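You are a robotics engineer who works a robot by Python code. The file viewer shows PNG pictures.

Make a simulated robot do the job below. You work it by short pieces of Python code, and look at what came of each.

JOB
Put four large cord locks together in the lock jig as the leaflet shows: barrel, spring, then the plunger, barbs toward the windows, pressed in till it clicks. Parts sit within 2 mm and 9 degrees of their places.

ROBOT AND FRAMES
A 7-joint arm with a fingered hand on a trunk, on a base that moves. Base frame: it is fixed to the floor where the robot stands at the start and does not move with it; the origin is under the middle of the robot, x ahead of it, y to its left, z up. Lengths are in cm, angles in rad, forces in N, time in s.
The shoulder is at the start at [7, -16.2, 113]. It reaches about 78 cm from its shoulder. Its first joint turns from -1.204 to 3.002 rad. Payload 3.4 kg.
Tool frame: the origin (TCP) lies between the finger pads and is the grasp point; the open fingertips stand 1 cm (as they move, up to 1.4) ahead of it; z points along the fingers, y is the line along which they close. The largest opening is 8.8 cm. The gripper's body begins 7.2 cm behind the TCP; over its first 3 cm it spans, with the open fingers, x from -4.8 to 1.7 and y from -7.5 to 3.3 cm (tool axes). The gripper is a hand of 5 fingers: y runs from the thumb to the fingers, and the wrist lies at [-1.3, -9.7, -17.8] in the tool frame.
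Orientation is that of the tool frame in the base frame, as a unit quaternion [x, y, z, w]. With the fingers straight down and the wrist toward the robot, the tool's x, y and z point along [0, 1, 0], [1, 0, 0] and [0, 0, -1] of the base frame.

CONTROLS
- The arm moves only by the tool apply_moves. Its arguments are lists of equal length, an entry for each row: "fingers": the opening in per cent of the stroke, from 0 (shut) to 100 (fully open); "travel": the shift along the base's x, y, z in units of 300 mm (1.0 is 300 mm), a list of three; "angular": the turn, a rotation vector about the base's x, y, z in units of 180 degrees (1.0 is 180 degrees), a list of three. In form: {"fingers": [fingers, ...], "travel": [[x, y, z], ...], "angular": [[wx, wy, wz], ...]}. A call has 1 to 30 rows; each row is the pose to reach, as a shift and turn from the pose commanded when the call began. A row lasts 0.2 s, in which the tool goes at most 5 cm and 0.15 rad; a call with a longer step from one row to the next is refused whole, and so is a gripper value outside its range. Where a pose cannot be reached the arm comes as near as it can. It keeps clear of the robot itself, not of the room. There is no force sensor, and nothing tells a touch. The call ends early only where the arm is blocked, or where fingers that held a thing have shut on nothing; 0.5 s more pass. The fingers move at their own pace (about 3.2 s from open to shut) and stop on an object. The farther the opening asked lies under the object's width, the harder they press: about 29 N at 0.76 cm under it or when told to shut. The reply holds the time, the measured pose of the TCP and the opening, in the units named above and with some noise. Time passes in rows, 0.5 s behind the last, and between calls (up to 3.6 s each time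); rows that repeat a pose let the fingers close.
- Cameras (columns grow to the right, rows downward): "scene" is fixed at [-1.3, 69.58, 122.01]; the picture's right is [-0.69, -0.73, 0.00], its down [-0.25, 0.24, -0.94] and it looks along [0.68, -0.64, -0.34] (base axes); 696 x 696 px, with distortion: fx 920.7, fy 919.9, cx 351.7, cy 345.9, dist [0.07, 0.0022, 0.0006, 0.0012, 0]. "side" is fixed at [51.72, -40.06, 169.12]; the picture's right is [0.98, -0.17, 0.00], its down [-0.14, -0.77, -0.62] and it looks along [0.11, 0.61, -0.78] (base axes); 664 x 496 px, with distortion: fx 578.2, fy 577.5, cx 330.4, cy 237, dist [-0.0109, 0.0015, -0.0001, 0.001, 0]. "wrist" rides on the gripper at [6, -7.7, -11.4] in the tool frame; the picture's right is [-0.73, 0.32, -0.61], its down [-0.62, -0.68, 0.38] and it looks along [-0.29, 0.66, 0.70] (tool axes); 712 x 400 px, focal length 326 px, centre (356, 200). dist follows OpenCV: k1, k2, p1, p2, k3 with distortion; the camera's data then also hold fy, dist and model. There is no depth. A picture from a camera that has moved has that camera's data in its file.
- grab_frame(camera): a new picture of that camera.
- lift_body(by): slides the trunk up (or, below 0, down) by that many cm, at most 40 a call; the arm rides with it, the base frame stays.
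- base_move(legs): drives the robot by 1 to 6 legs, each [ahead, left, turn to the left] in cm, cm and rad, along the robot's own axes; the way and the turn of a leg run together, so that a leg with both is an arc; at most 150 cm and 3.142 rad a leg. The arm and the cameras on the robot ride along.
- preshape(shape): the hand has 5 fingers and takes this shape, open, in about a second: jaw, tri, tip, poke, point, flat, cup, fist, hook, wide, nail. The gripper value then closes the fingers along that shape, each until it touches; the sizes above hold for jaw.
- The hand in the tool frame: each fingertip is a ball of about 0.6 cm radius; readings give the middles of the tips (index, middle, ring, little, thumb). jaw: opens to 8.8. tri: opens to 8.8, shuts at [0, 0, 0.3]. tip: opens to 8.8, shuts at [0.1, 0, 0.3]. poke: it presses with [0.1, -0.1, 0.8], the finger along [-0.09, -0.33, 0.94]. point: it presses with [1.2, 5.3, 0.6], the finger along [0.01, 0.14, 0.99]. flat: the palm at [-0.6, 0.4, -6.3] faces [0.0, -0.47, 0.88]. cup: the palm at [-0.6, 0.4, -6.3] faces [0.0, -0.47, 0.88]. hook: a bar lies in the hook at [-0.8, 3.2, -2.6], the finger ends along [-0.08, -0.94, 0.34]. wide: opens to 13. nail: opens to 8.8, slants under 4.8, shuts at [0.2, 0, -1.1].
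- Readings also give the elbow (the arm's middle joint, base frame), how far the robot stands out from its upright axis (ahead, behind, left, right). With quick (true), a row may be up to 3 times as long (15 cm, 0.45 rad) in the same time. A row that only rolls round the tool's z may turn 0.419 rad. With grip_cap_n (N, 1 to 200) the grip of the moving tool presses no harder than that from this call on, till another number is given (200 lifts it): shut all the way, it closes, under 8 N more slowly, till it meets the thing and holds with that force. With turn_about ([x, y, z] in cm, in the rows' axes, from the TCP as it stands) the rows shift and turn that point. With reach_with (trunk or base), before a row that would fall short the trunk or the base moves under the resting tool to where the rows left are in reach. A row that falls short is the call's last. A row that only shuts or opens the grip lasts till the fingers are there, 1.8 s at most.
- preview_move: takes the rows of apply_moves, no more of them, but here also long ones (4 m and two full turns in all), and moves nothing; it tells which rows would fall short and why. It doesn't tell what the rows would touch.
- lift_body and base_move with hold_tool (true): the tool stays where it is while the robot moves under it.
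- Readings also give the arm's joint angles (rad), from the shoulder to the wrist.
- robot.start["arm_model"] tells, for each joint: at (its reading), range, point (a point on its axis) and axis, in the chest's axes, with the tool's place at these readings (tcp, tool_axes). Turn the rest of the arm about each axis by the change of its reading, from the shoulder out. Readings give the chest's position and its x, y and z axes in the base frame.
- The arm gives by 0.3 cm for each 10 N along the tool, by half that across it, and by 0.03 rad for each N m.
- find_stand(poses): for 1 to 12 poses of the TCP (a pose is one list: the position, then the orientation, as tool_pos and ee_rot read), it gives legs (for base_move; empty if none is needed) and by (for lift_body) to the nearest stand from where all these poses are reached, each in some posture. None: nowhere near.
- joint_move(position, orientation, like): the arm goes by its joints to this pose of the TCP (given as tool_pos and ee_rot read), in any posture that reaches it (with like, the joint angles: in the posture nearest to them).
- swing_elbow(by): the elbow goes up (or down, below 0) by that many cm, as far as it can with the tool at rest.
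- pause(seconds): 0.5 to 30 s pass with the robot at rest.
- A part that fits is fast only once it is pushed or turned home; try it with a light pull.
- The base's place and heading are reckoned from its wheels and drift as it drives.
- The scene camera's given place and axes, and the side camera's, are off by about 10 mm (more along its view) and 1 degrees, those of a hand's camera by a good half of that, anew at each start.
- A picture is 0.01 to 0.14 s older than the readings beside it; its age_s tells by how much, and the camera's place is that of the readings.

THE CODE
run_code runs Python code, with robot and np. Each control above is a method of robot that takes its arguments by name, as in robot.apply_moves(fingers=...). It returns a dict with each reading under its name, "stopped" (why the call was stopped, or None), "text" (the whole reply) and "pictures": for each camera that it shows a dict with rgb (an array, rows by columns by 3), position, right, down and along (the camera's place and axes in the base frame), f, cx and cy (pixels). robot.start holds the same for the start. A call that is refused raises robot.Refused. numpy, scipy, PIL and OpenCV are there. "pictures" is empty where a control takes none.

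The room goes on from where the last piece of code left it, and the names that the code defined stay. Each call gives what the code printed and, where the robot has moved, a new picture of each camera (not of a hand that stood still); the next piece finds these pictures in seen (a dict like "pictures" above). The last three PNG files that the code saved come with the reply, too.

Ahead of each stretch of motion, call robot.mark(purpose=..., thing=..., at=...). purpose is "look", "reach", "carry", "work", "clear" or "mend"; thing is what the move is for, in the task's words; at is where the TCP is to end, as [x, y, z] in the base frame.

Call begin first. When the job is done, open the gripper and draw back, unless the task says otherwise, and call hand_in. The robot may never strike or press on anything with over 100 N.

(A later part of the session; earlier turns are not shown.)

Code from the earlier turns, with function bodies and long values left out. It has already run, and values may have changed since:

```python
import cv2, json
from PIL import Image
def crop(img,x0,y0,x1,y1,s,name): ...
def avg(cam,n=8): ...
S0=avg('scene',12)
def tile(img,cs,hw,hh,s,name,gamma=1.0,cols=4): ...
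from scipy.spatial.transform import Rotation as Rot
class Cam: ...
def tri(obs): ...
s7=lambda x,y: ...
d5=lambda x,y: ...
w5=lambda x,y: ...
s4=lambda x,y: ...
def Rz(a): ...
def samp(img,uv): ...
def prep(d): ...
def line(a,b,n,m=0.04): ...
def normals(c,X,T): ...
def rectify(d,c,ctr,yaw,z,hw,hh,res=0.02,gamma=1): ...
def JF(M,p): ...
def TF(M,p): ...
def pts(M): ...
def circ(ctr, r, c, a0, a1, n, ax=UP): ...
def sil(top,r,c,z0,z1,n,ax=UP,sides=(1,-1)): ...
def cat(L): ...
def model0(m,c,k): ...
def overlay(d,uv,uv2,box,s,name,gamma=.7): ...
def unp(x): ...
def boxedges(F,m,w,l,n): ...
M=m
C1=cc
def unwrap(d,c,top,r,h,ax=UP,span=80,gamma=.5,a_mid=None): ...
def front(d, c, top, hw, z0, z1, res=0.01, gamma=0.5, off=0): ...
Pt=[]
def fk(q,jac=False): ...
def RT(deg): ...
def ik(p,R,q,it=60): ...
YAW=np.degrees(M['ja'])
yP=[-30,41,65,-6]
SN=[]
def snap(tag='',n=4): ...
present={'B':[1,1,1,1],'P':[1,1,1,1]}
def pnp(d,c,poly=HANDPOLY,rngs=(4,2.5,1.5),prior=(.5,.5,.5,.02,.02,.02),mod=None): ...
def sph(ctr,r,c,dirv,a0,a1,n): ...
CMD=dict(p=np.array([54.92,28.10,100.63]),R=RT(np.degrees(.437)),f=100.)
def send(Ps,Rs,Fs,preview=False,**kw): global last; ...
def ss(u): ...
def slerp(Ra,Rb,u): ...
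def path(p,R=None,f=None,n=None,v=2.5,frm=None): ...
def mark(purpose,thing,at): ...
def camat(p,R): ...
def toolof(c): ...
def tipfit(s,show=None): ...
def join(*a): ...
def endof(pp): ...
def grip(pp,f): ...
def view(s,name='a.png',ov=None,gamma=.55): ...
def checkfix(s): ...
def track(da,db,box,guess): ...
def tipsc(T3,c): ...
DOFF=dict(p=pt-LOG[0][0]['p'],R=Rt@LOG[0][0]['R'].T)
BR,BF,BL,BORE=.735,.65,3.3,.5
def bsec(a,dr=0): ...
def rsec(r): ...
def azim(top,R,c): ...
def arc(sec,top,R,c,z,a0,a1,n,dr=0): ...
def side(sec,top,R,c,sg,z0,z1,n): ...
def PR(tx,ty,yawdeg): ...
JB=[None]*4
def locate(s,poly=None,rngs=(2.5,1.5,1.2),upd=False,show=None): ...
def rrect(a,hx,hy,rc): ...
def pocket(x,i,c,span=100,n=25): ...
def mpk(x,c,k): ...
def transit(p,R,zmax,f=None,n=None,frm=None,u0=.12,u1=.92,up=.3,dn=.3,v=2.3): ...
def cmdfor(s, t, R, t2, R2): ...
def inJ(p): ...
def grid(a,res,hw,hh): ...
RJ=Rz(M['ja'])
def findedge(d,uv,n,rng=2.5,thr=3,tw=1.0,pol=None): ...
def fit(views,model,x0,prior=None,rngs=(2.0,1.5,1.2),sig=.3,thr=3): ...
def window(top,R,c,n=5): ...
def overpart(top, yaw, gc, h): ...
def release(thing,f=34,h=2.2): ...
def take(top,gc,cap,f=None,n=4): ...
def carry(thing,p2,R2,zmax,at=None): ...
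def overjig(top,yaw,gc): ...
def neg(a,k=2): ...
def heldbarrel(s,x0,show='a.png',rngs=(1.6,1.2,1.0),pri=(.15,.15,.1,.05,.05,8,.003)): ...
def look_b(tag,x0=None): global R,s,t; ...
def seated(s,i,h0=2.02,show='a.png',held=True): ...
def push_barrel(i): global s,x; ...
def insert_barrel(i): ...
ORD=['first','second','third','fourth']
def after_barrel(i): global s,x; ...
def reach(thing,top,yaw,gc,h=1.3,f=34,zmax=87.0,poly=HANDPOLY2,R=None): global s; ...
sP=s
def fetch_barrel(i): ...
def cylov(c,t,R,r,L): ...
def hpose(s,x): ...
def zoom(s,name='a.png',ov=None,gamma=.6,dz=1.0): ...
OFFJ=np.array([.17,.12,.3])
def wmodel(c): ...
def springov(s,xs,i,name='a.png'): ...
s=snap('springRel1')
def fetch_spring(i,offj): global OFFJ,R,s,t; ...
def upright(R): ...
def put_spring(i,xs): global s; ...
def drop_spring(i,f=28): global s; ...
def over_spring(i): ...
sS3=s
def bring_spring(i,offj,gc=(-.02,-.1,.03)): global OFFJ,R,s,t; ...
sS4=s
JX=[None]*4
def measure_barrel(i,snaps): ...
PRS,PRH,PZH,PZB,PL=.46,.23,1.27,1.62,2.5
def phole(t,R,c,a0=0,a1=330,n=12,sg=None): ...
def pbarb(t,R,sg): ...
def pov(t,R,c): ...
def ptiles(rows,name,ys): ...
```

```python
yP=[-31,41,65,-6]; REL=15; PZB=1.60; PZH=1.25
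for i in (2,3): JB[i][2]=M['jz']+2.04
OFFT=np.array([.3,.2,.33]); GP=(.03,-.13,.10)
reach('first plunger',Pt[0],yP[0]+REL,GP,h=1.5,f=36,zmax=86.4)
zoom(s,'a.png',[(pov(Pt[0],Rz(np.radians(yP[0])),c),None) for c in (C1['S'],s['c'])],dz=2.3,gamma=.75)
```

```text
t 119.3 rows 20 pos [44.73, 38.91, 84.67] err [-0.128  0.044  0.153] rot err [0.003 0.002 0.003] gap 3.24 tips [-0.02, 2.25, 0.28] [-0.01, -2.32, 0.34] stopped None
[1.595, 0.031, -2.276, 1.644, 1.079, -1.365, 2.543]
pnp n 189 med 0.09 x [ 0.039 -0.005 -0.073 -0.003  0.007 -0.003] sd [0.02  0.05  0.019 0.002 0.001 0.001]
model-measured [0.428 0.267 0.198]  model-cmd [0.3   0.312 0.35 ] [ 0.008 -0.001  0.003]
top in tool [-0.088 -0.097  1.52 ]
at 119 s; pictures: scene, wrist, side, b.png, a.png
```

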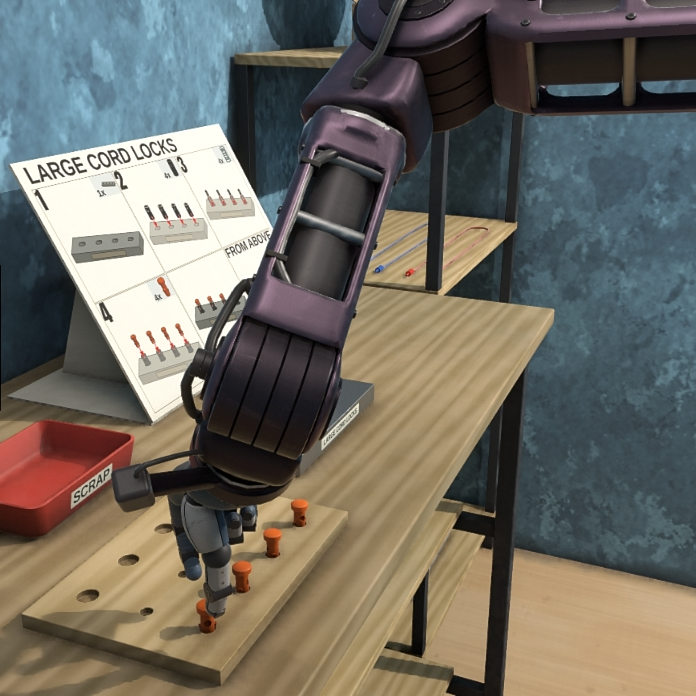

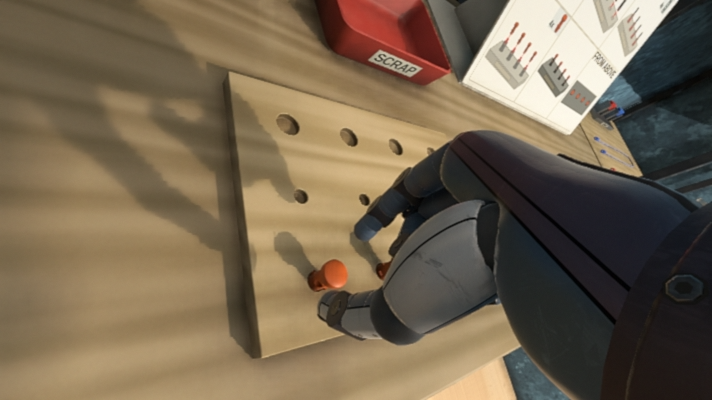

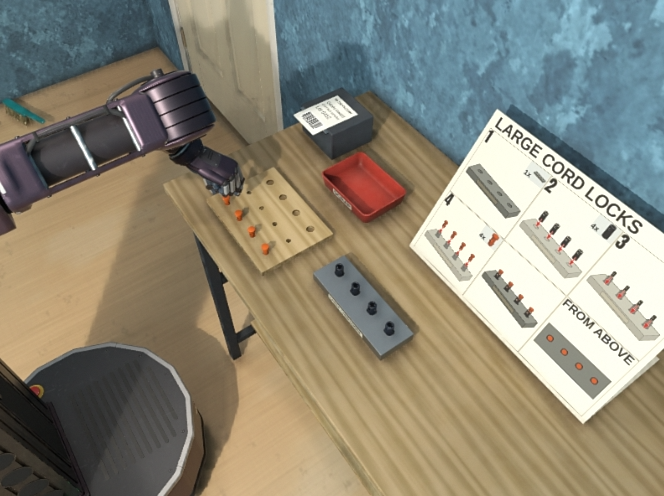

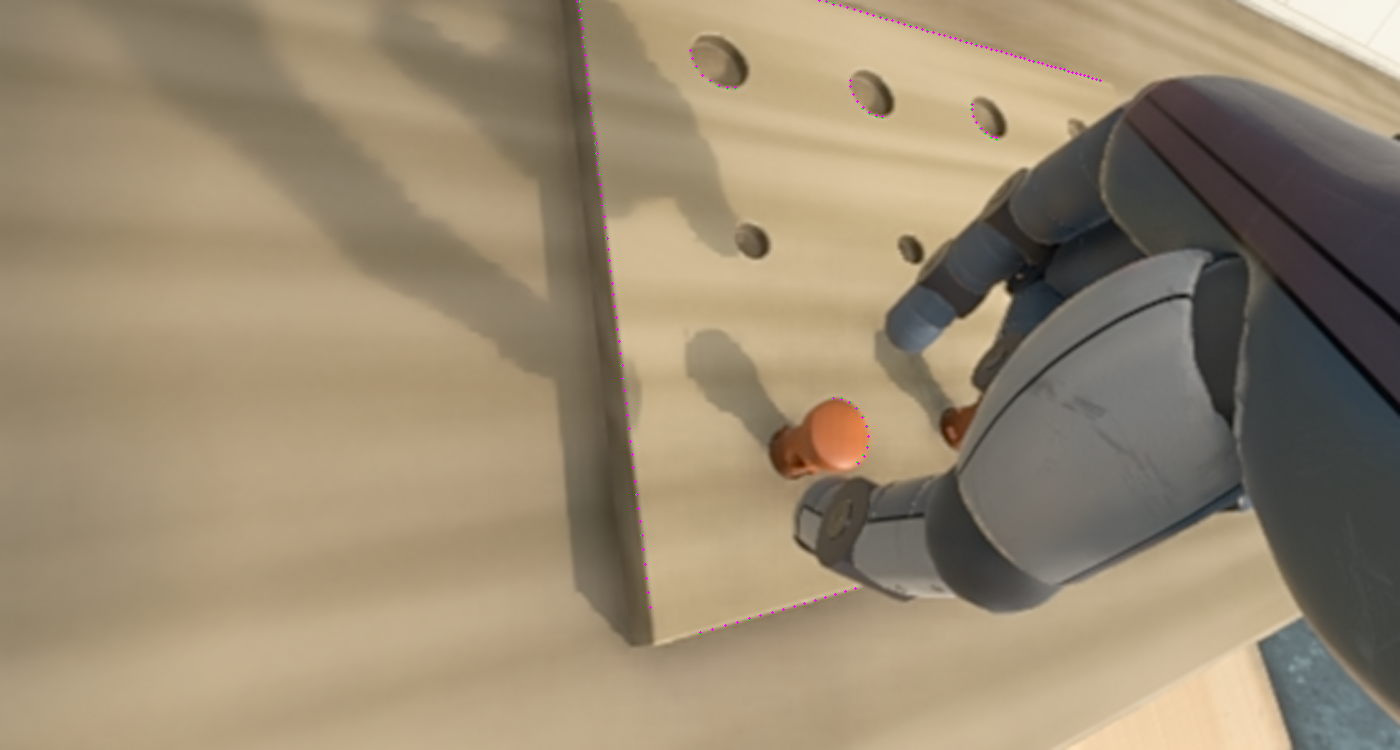

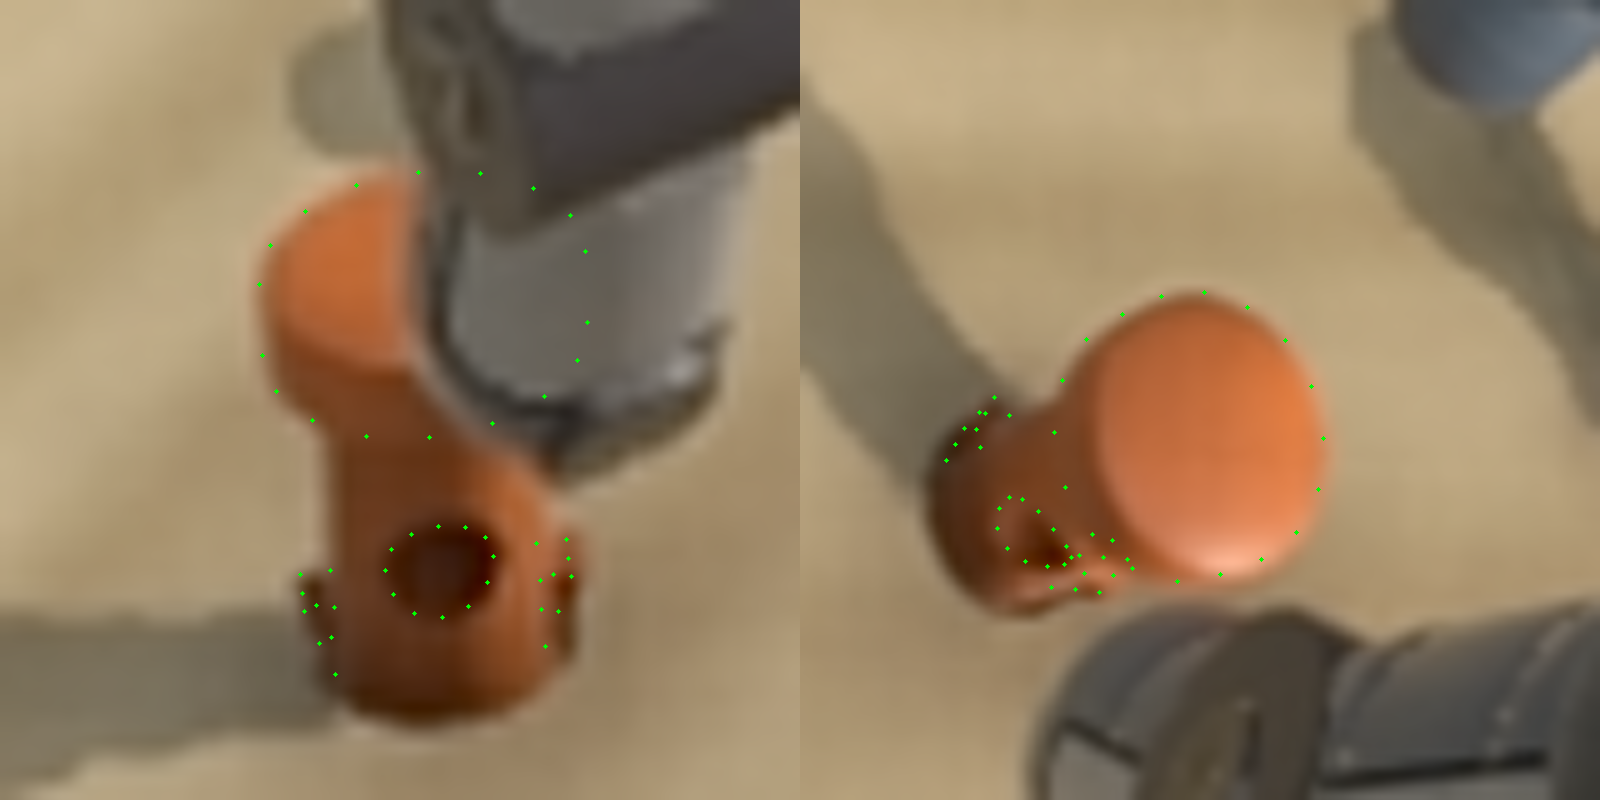

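```python
yP[0]=-29.5; GP=(.02,-.13,.08)
take(Pt[0],GP,7); present['P'][0]=0
s=snap('gripP1'); locate(s,upd=True); print('top in tool',s['Rt'].T@(Pt[0]-s['pt']))
zoom(s,'a.png',[(pov(Pt[0],Rz(np.radians(yP[0])),c),None) for c in (C1['S'],s['c'])],dz=.8,gamma=.65)
```

```text
t 122.1 rows 5 pos [44.77, 38.8, 83.12] err [-0.091  0.037  0.043] rot err [0.003 0.002 0.003] gap 0.69 tips [0.05, 0.99, 0.39] [-0.02, -1.09, 0.34] stopped None
pnp n 179 med 0.072 x [ 0.016  0.14   0.087 -0.005  0.002 -0.003] sd [0.014 0.049 0.02  0.002 0.001 0.001]
model-measured [0.395 0.225 0.196]  model-cmd [0.304 0.262 0.239] [ 0.012 -0.005  0.005]
top in tool [ 0.068 -0.147 -0.031]
at 122 s; pictures: scene, wrist, side, a.png
```

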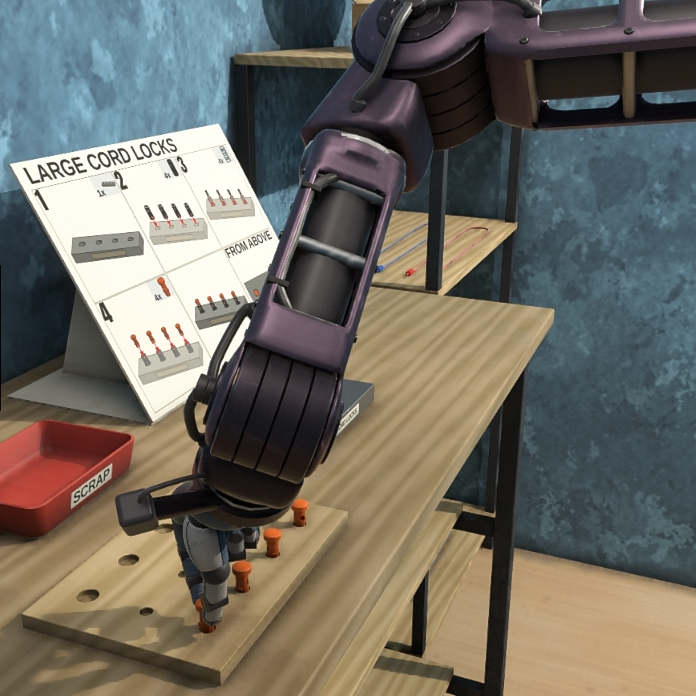

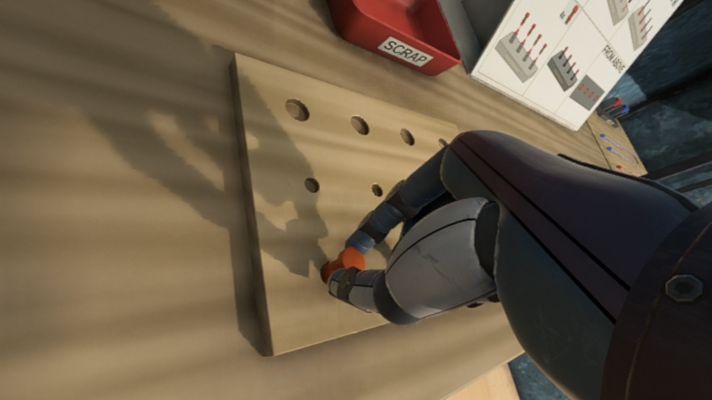

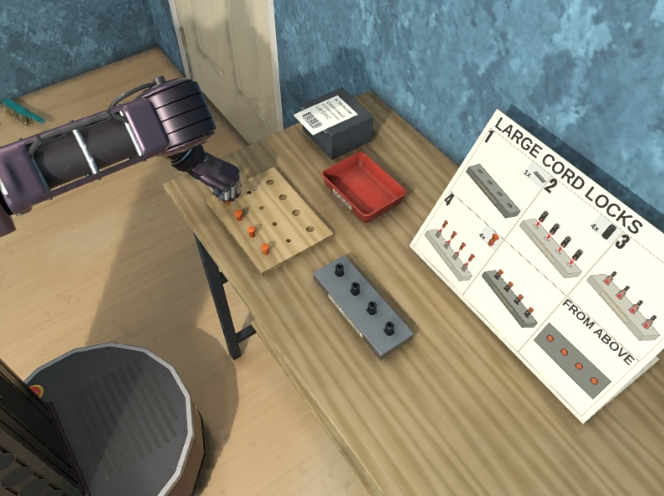

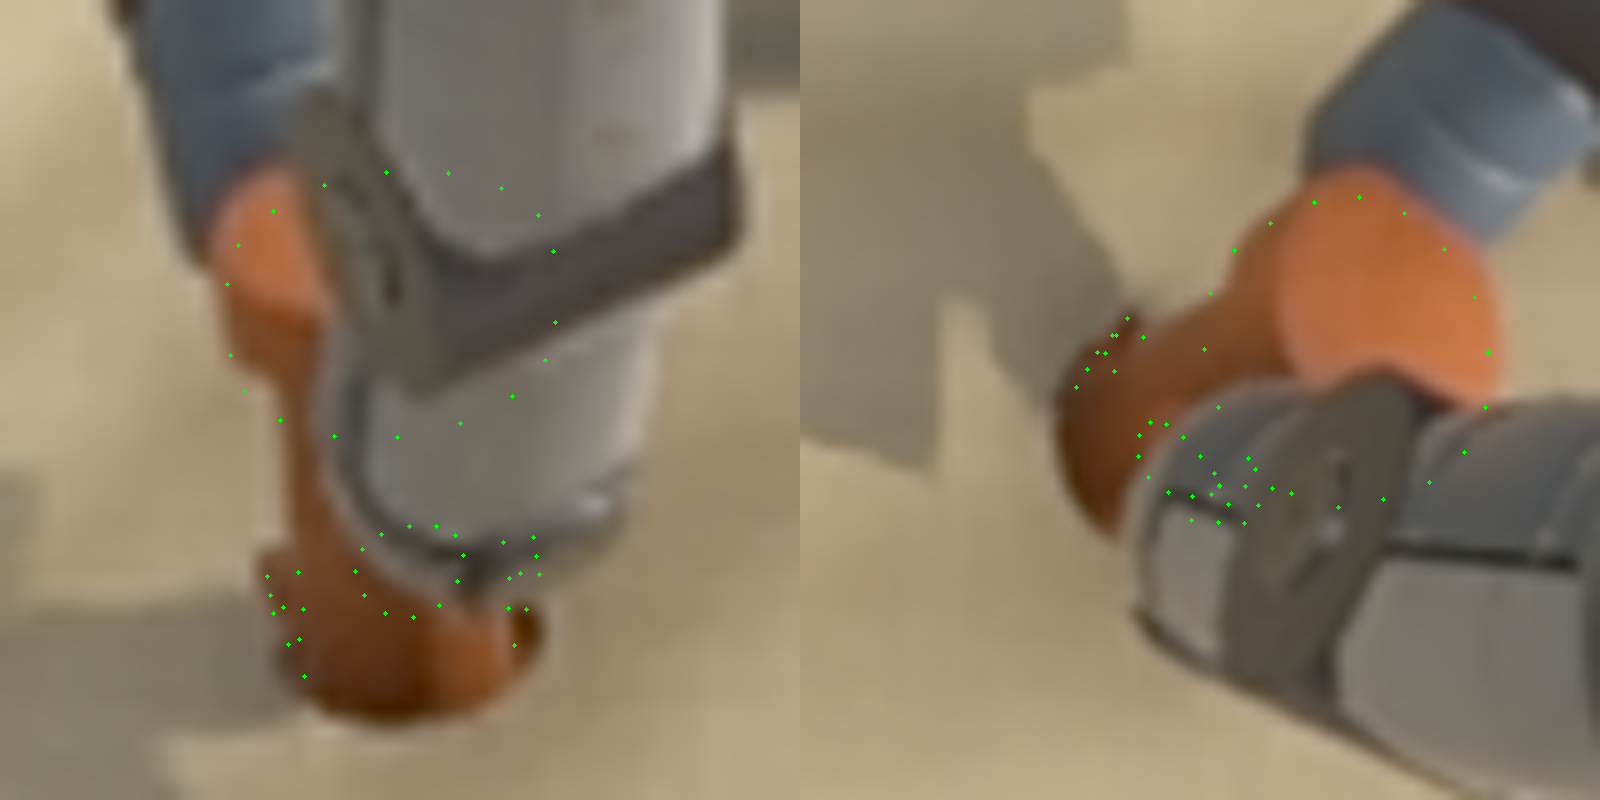

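```python
def heldplunger(s,x0,i,show='a.png',rngs=(2.5,1.8,1.2,1.0),freeL=False,low=True):
    def mb(x,c,k):
        t,R=hpose(s,np.r_[x[:5],x0[5]]); L=x[5]; st=rsec(PRS)
        if k=='S': 
            Q=[side(st,t,R,c,-1,.85,1.0,2),side(st,t,R,c,1,1.5,L-.2,6) if low else side(st,t,R,c,1,1.5,1.7,3),side(st,t,R,c,-1,1.5,L-.2,6) if low else side(st,t,R,c,-1,1.5,1.7,3),arc(rsec(.68),t,R,c,.02,140,220,7)]
            return cat(Q+([arc(st,t,R,c,L,-55,55,7,.05)] if low else []))
        Q=[side(st,t,R,c,-1,1.0,1.4,4),arc(rsec(.69),t,R,c,.04,125,260,16),arc(rsec(.69),t,R,c,.4,-90,-50,4)]
        return cat(Q+([arc(st,t,R,c,L-.03,-70,30,8,.03)] if low else []))
    V=[(s['S'],C1['S'],'S'),(s['W'],s['c'],'W')]
    x,sd,E=fit(V,mb,np.r_[x0[:5],PL],[.2,.2,.15,.1,.1,.2 if freeL else .003],rngs=rngs,thr=2); print('plunger in hand',x,'sd',sd)
    zoom(s,show,[(c.proj(mb(x,c,k)[0]),e[0][e[2]]) for (d,c,k),e in zip(V,E)],dz=1.6,gamma=.7)
    s['x']=np.r_[x[:5],x0[5]]; s['L']=x[5]; t,R=hpose(s,s['x'])
    print('top-bore',RJ.T@(t-JB[i]),'bottom-bore',RJ.T@(t-x[5]*R[:,2]-JB[i]),'rot',np.degrees(Rot.from_matrix(RJ.T@R).as_rotvec()),'barrel yaw',JX[i][5]); return t,R
def pshow(s,x,name='b.png'):
    t,R=hpose(s,x); zoom(s,name,[(pov(t,R,c),None) for c in (C1['S'],s['c'])],dz=1.6,gamma=.75)
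def bring_plunger(i,offj,rel,gb=(.05,-.06,2.42)):
    global s,OFFJ
    OFFJ=np.array(offj); yw=YAW+JX[i][5]*.6+rel; p2=overjig(JB[i]+[0,0,.5],yw,gb)
    carry(ORD[i]+' plunger',p2,RT(yw),88.6 if i else 87.9,p2-[0,0,2.0])
    DOFF.update(p=OFFJ,R=np.eye(3)); s=snap('plH%d'%i,6); locate(s,upd=True,rngs=(4,2.5,1.5,1.2))
bring_plunger(0,[.2,.1,.3],13.5)
t,R=heldplunger(s,[0,.08,.08,0,.05,-13.5],0,freeL=True); pshow(s,s['x']); zoom(s,'c.png',dz=1.6,gamma=.8)
```

```text
t 126.5 rows 18 pos [63.59, 17.7, 87.11] err [-0.087 -0.049  0.085] rot err [0.003 0.001 0.002] gap 0.66 tips [-0.04, 1.11, 0.39] [-0.02, -1.09, 0.34] stopped None
pnp n 211 med 0.081 x [-0.08   0.062  0.018 -0.004 -0.002 -0.003] sd [0.02  0.016 0.009 0.001 0.001 0.   ]
model-measured [0.264 0.168 0.157]  model-cmd [0.178 0.119 0.242] [ 0.004 -0.003 -0.   ]
plunger in hand [ 0.084  0.005 -0.035  0.011  0.071  2.433] sd [0.02  0.013 0.015 0.01  0.013 0.022]
top-bore [0.138 0.013 2.827] bottom-bore [-0.026  0.008  0.4  ] rot [-0.153  3.867 -1.064] barrel yaw -1.7391157483684545
at 126 s; pictures: scene, wrist, side, a.png, b.png, c.png
```

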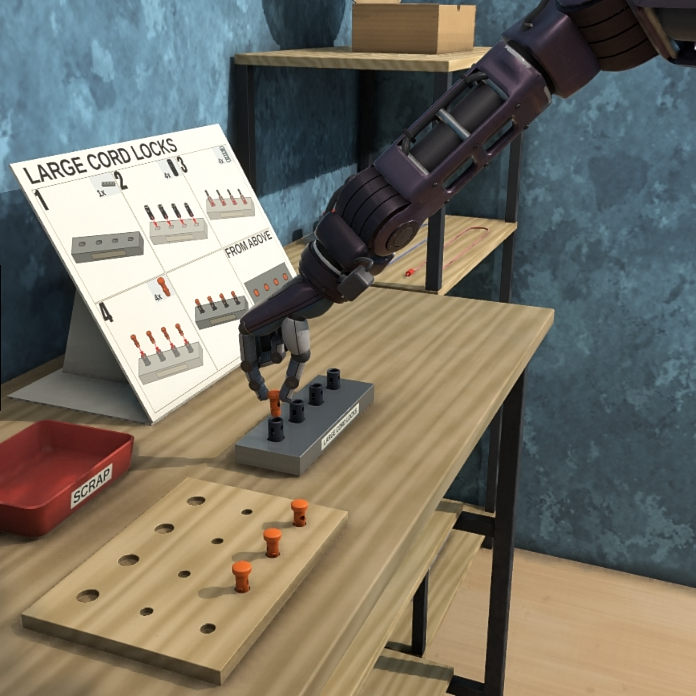

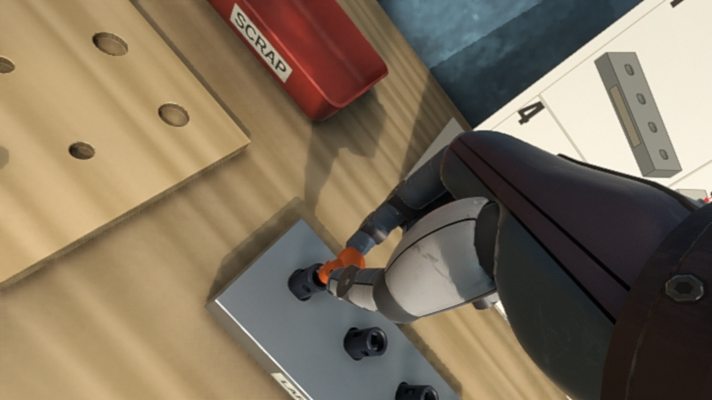

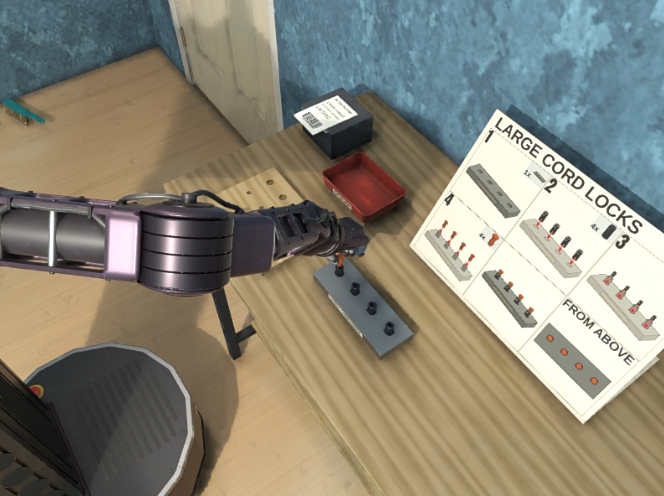

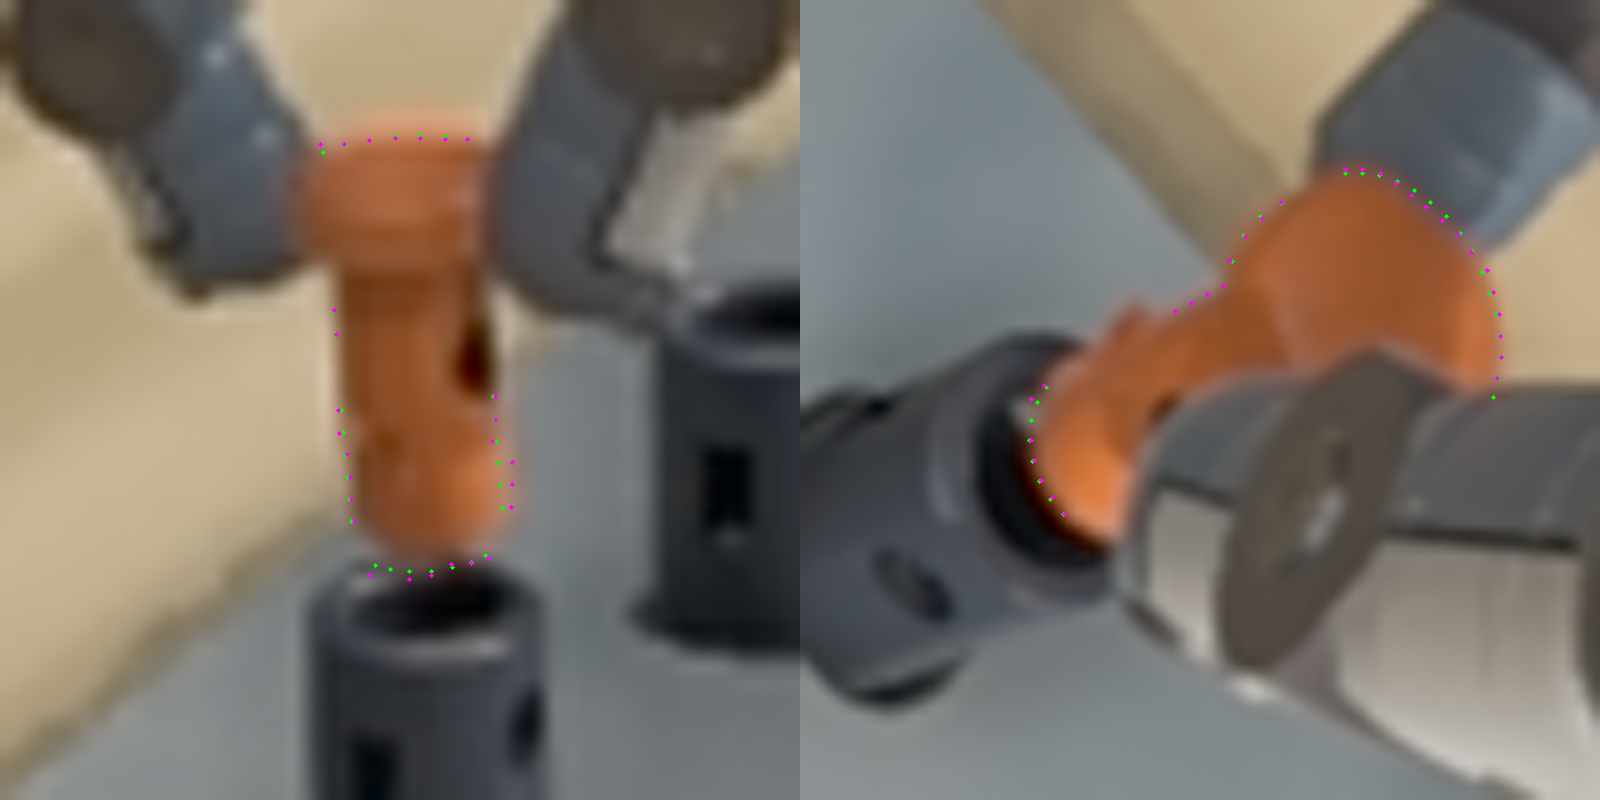

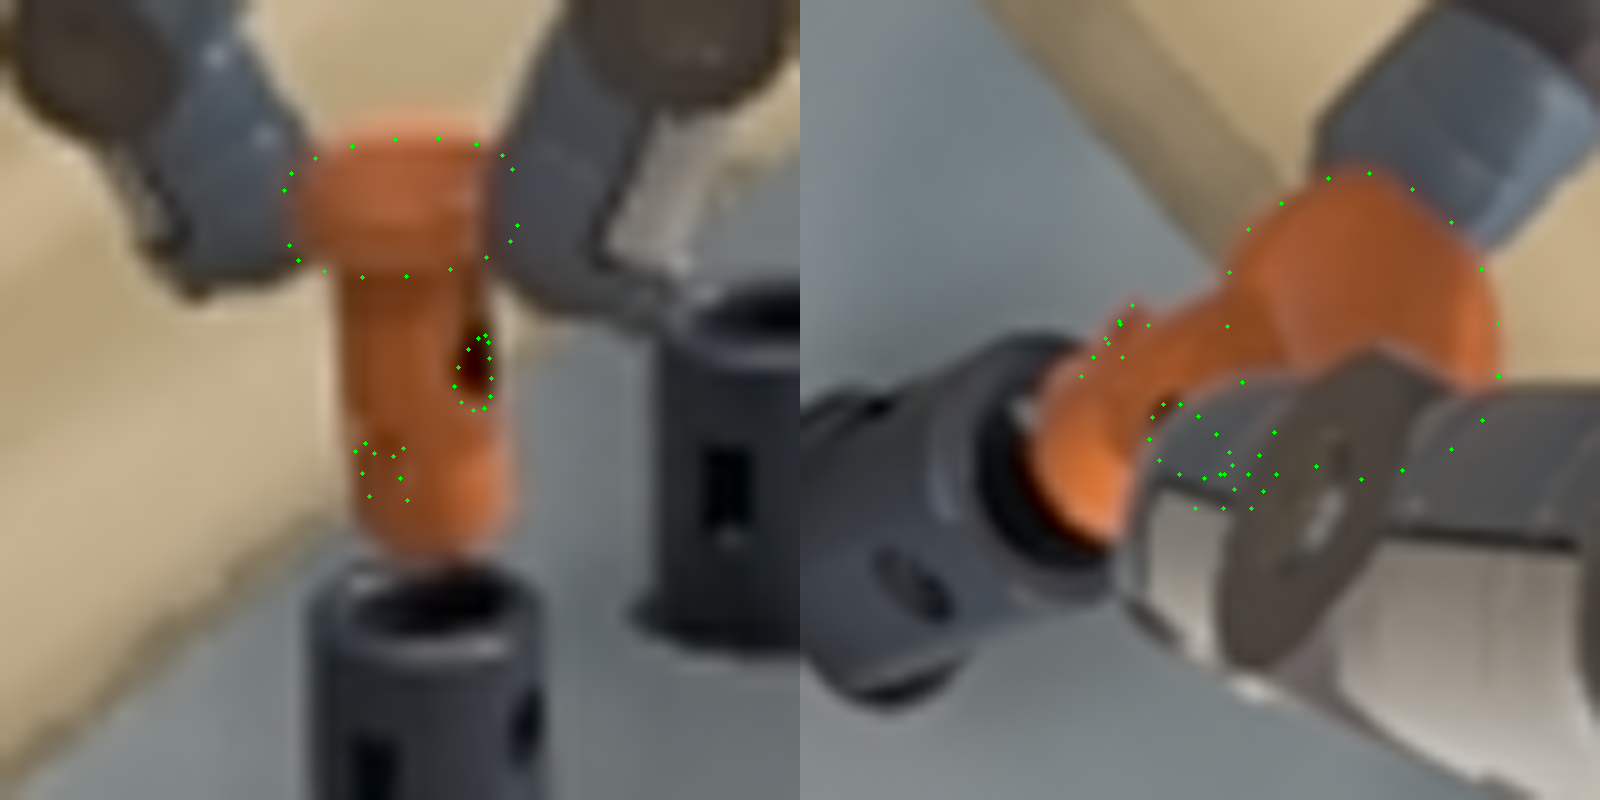

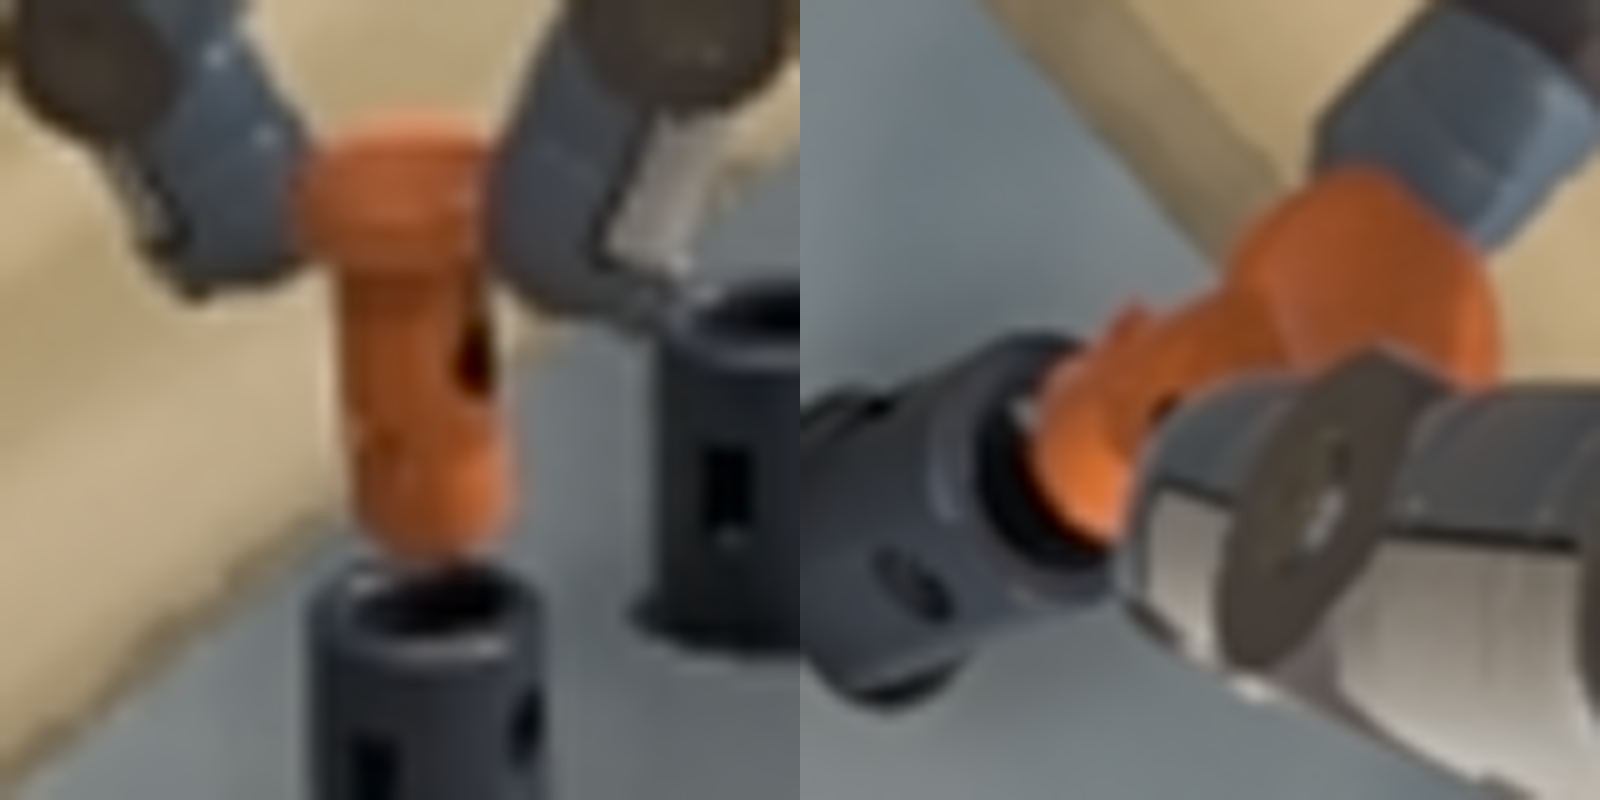

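```python
PL=2.45
def feed_plunger(i,x,depth=.5):
    global s,t,R
    t,R=hpose(s,x); p2,R2=cmdfor(s,t,R,JB[i]+[0,0,PL+.15],RJ@PR(0,0,JX[i][5]*.6))
    pp=path(p2,R2,n=3); pp=join(pp,path(pp[0][-1]-[0,0,depth+.15],n=3,frm=endof(pp))); mark('carry',ORD[i]+' plunger',pp[0][-1]); send(*pp)
    s=snap('plIn%d'%i,6); locate(s,upd=True,rngs=(4,2.5,1.5,1.2)); t,R=heldplunger(s,x,i,low=False,rngs=(1.8,1.2,1.)); pshow(s,s['x'])
feed_plunger(0,s['x'])
```

```text
t 128.3 rows 6 pos [63.43, 17.79, 86.2] err [-0.125  0.111  0.058] rot err [-0.     0.008  0.004] gap 0.67 tips [-0.04, 1.11, 0.39] [0.17, -1.03, 0.27] stopped None
pnp n 206 med 0.078 x [ 0.142 -0.026 -0.03  -0.     0.006  0.003] sd [0.018 0.014 0.009 0.001 0.001 0.   ]
model-measured [0.327 0.005 0.258]  model-cmd [0.203 0.116 0.316] [0.003 0.002 0.004]
plunger in hand [ 0.106  0.014 -0.008  0.001  0.079  2.45 ] sd [0.02  0.013 0.017 0.013 0.016 0.003]
top-bore [0.039 0.001 2.052] bottom-bore [ 0.014 -0.025 -0.398] rot [-0.617  0.571 -0.829] barrel yaw -1.7391157483684545
at 128 s; pictures: scene, wrist, side, a.png, b.png
```

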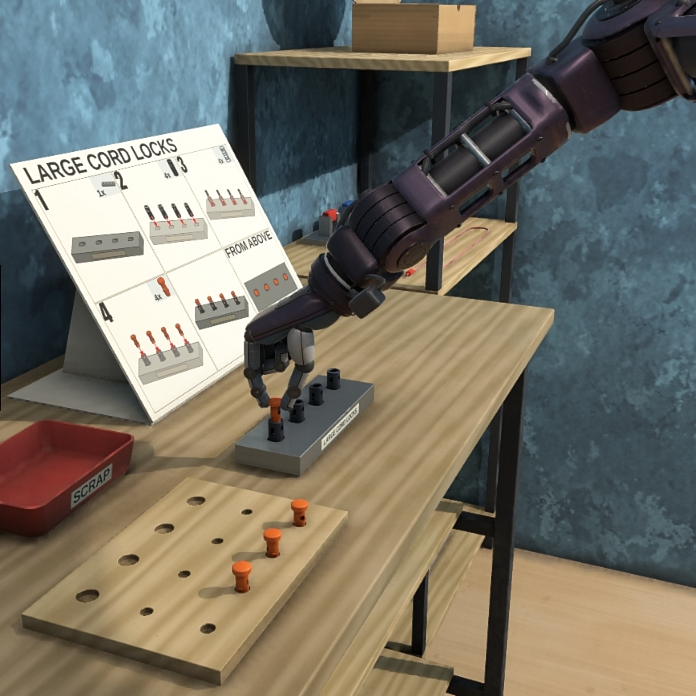

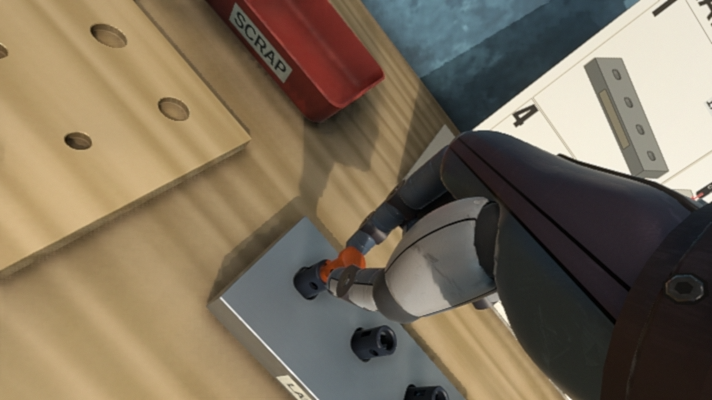

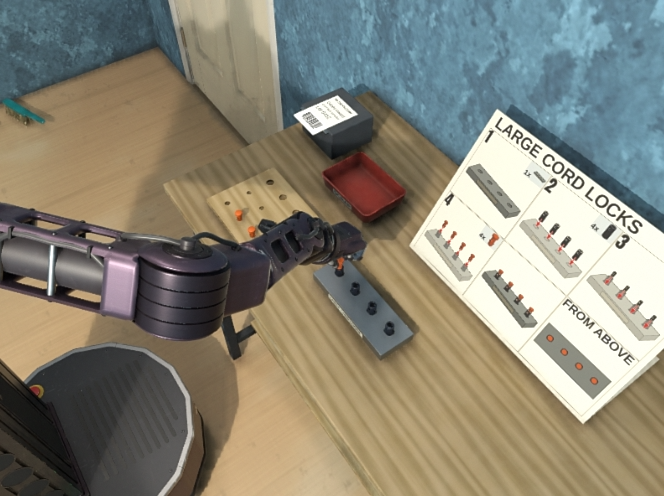

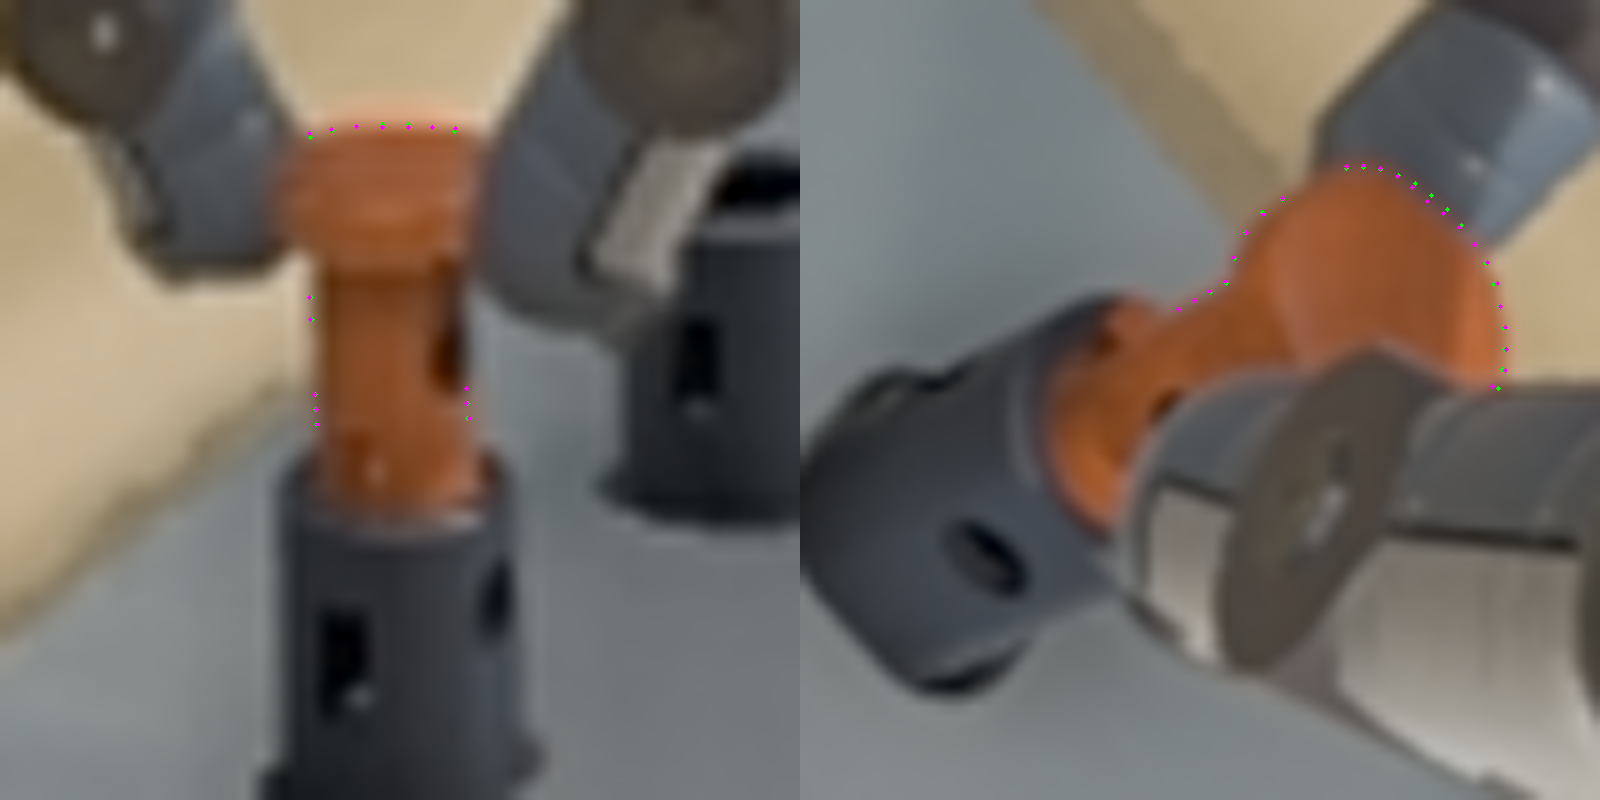

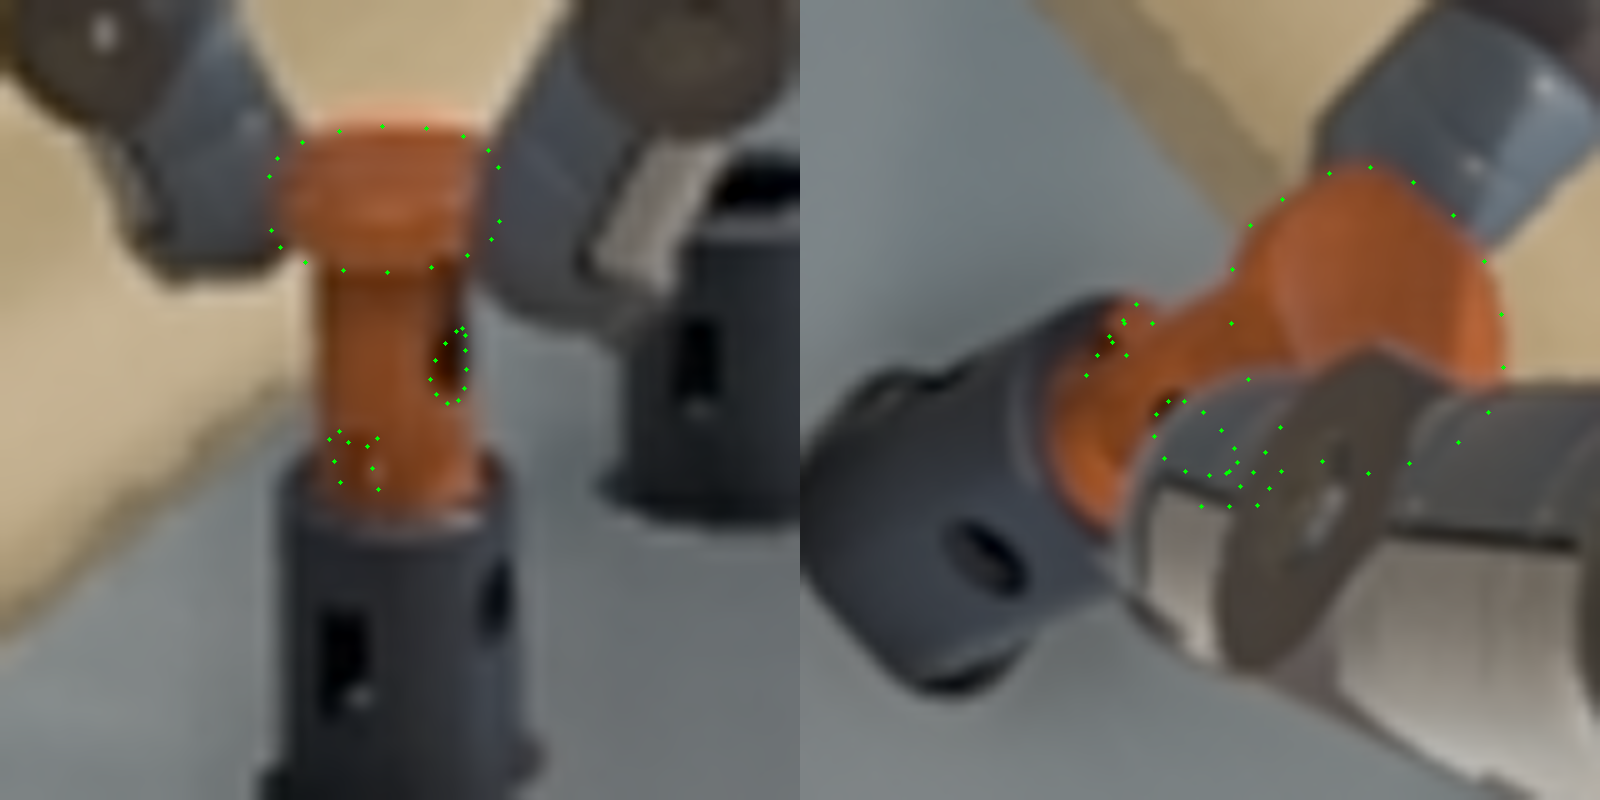

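```python
pp=path(CMD['p']+RJ@[-.02,0,-1.1],n=5); mark('work','first plunger',pp[0][-1]); send(*pp)
def pfit(s,i,h0,held=True,show='a.png'):
    def mb(x,c,k):
        t=JB[i]+RJ@x[:3]; R=RJ
        if held:
            if k=='S': return cat([arc(rsec(.68),t,R,c,.02,140,220,9)])
            return cat([arc(rsec(.69),t,R,c,.04,125,260,16),arc(rsec(.69),t,R,c,.4,-90,-50,4)])
        if k=='S': return cat([arc(rsec(.68),t,R,c,.02,110,250,11),side(rsec(.7),t,R,c,1,.1,.3,3),side(rsec(.7),t,R,c,-1,.1,.3,3)])
        return cat([arc(rsec(.69),t,R,c,.04,100,260,16),arc(rsec(.69),t,R,c,.4,-90,-50,4)])
    V=[(s['S'],C1['S'],'S'),(s['W'],s['c'],'W')]
    x,sd,E=fit(V,mb,[0,0,h0],[.1,.1,.5],rngs=(3,2,1.2),thr=4); print('plunger top over bore',x,sd)
    zoom(s,show,[(c.proj(mb(x,c,k)[0]),e[0][e[2]]) for (d,c,k),e in zip(V,E)],dz=s['pt'][2]-JB[i][2],gamma=.6); return x
s=snap('plPush0',6); locate(s,upd=True); print('tcp over bore',RJ.T@(s['pt']-JB[0])); x=pfit(s,0,1.1)
```

```text
t 129.7 rows 5 pos [63.45, 17.62, 85.18] err [-0.087 -0.051  0.138] rot err [-0.     0.008  0.004] gap 0.55 tips [0.02, 0.9, 0.41] [-0.04, -0.82, 0.22] stopped None
pnp n 202 med 0.09 x [-0.006  0.015 -0.04   0.001  0.     0.   ] sd [0.015 0.012 0.008 0.001 0.001 0.   ]
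model-measured [0.247 0.138 0.187]  model-cmd [0.16  0.087 0.325] [0.002 0.002 0.004]
tcp over bore [-0.132 -0.044  0.963]
plunger top over bore [ 0.596 -0.141  0.869] [0.032 0.016 0.027]
at 130 s; pictures: scene, wrist, side, a.png
```

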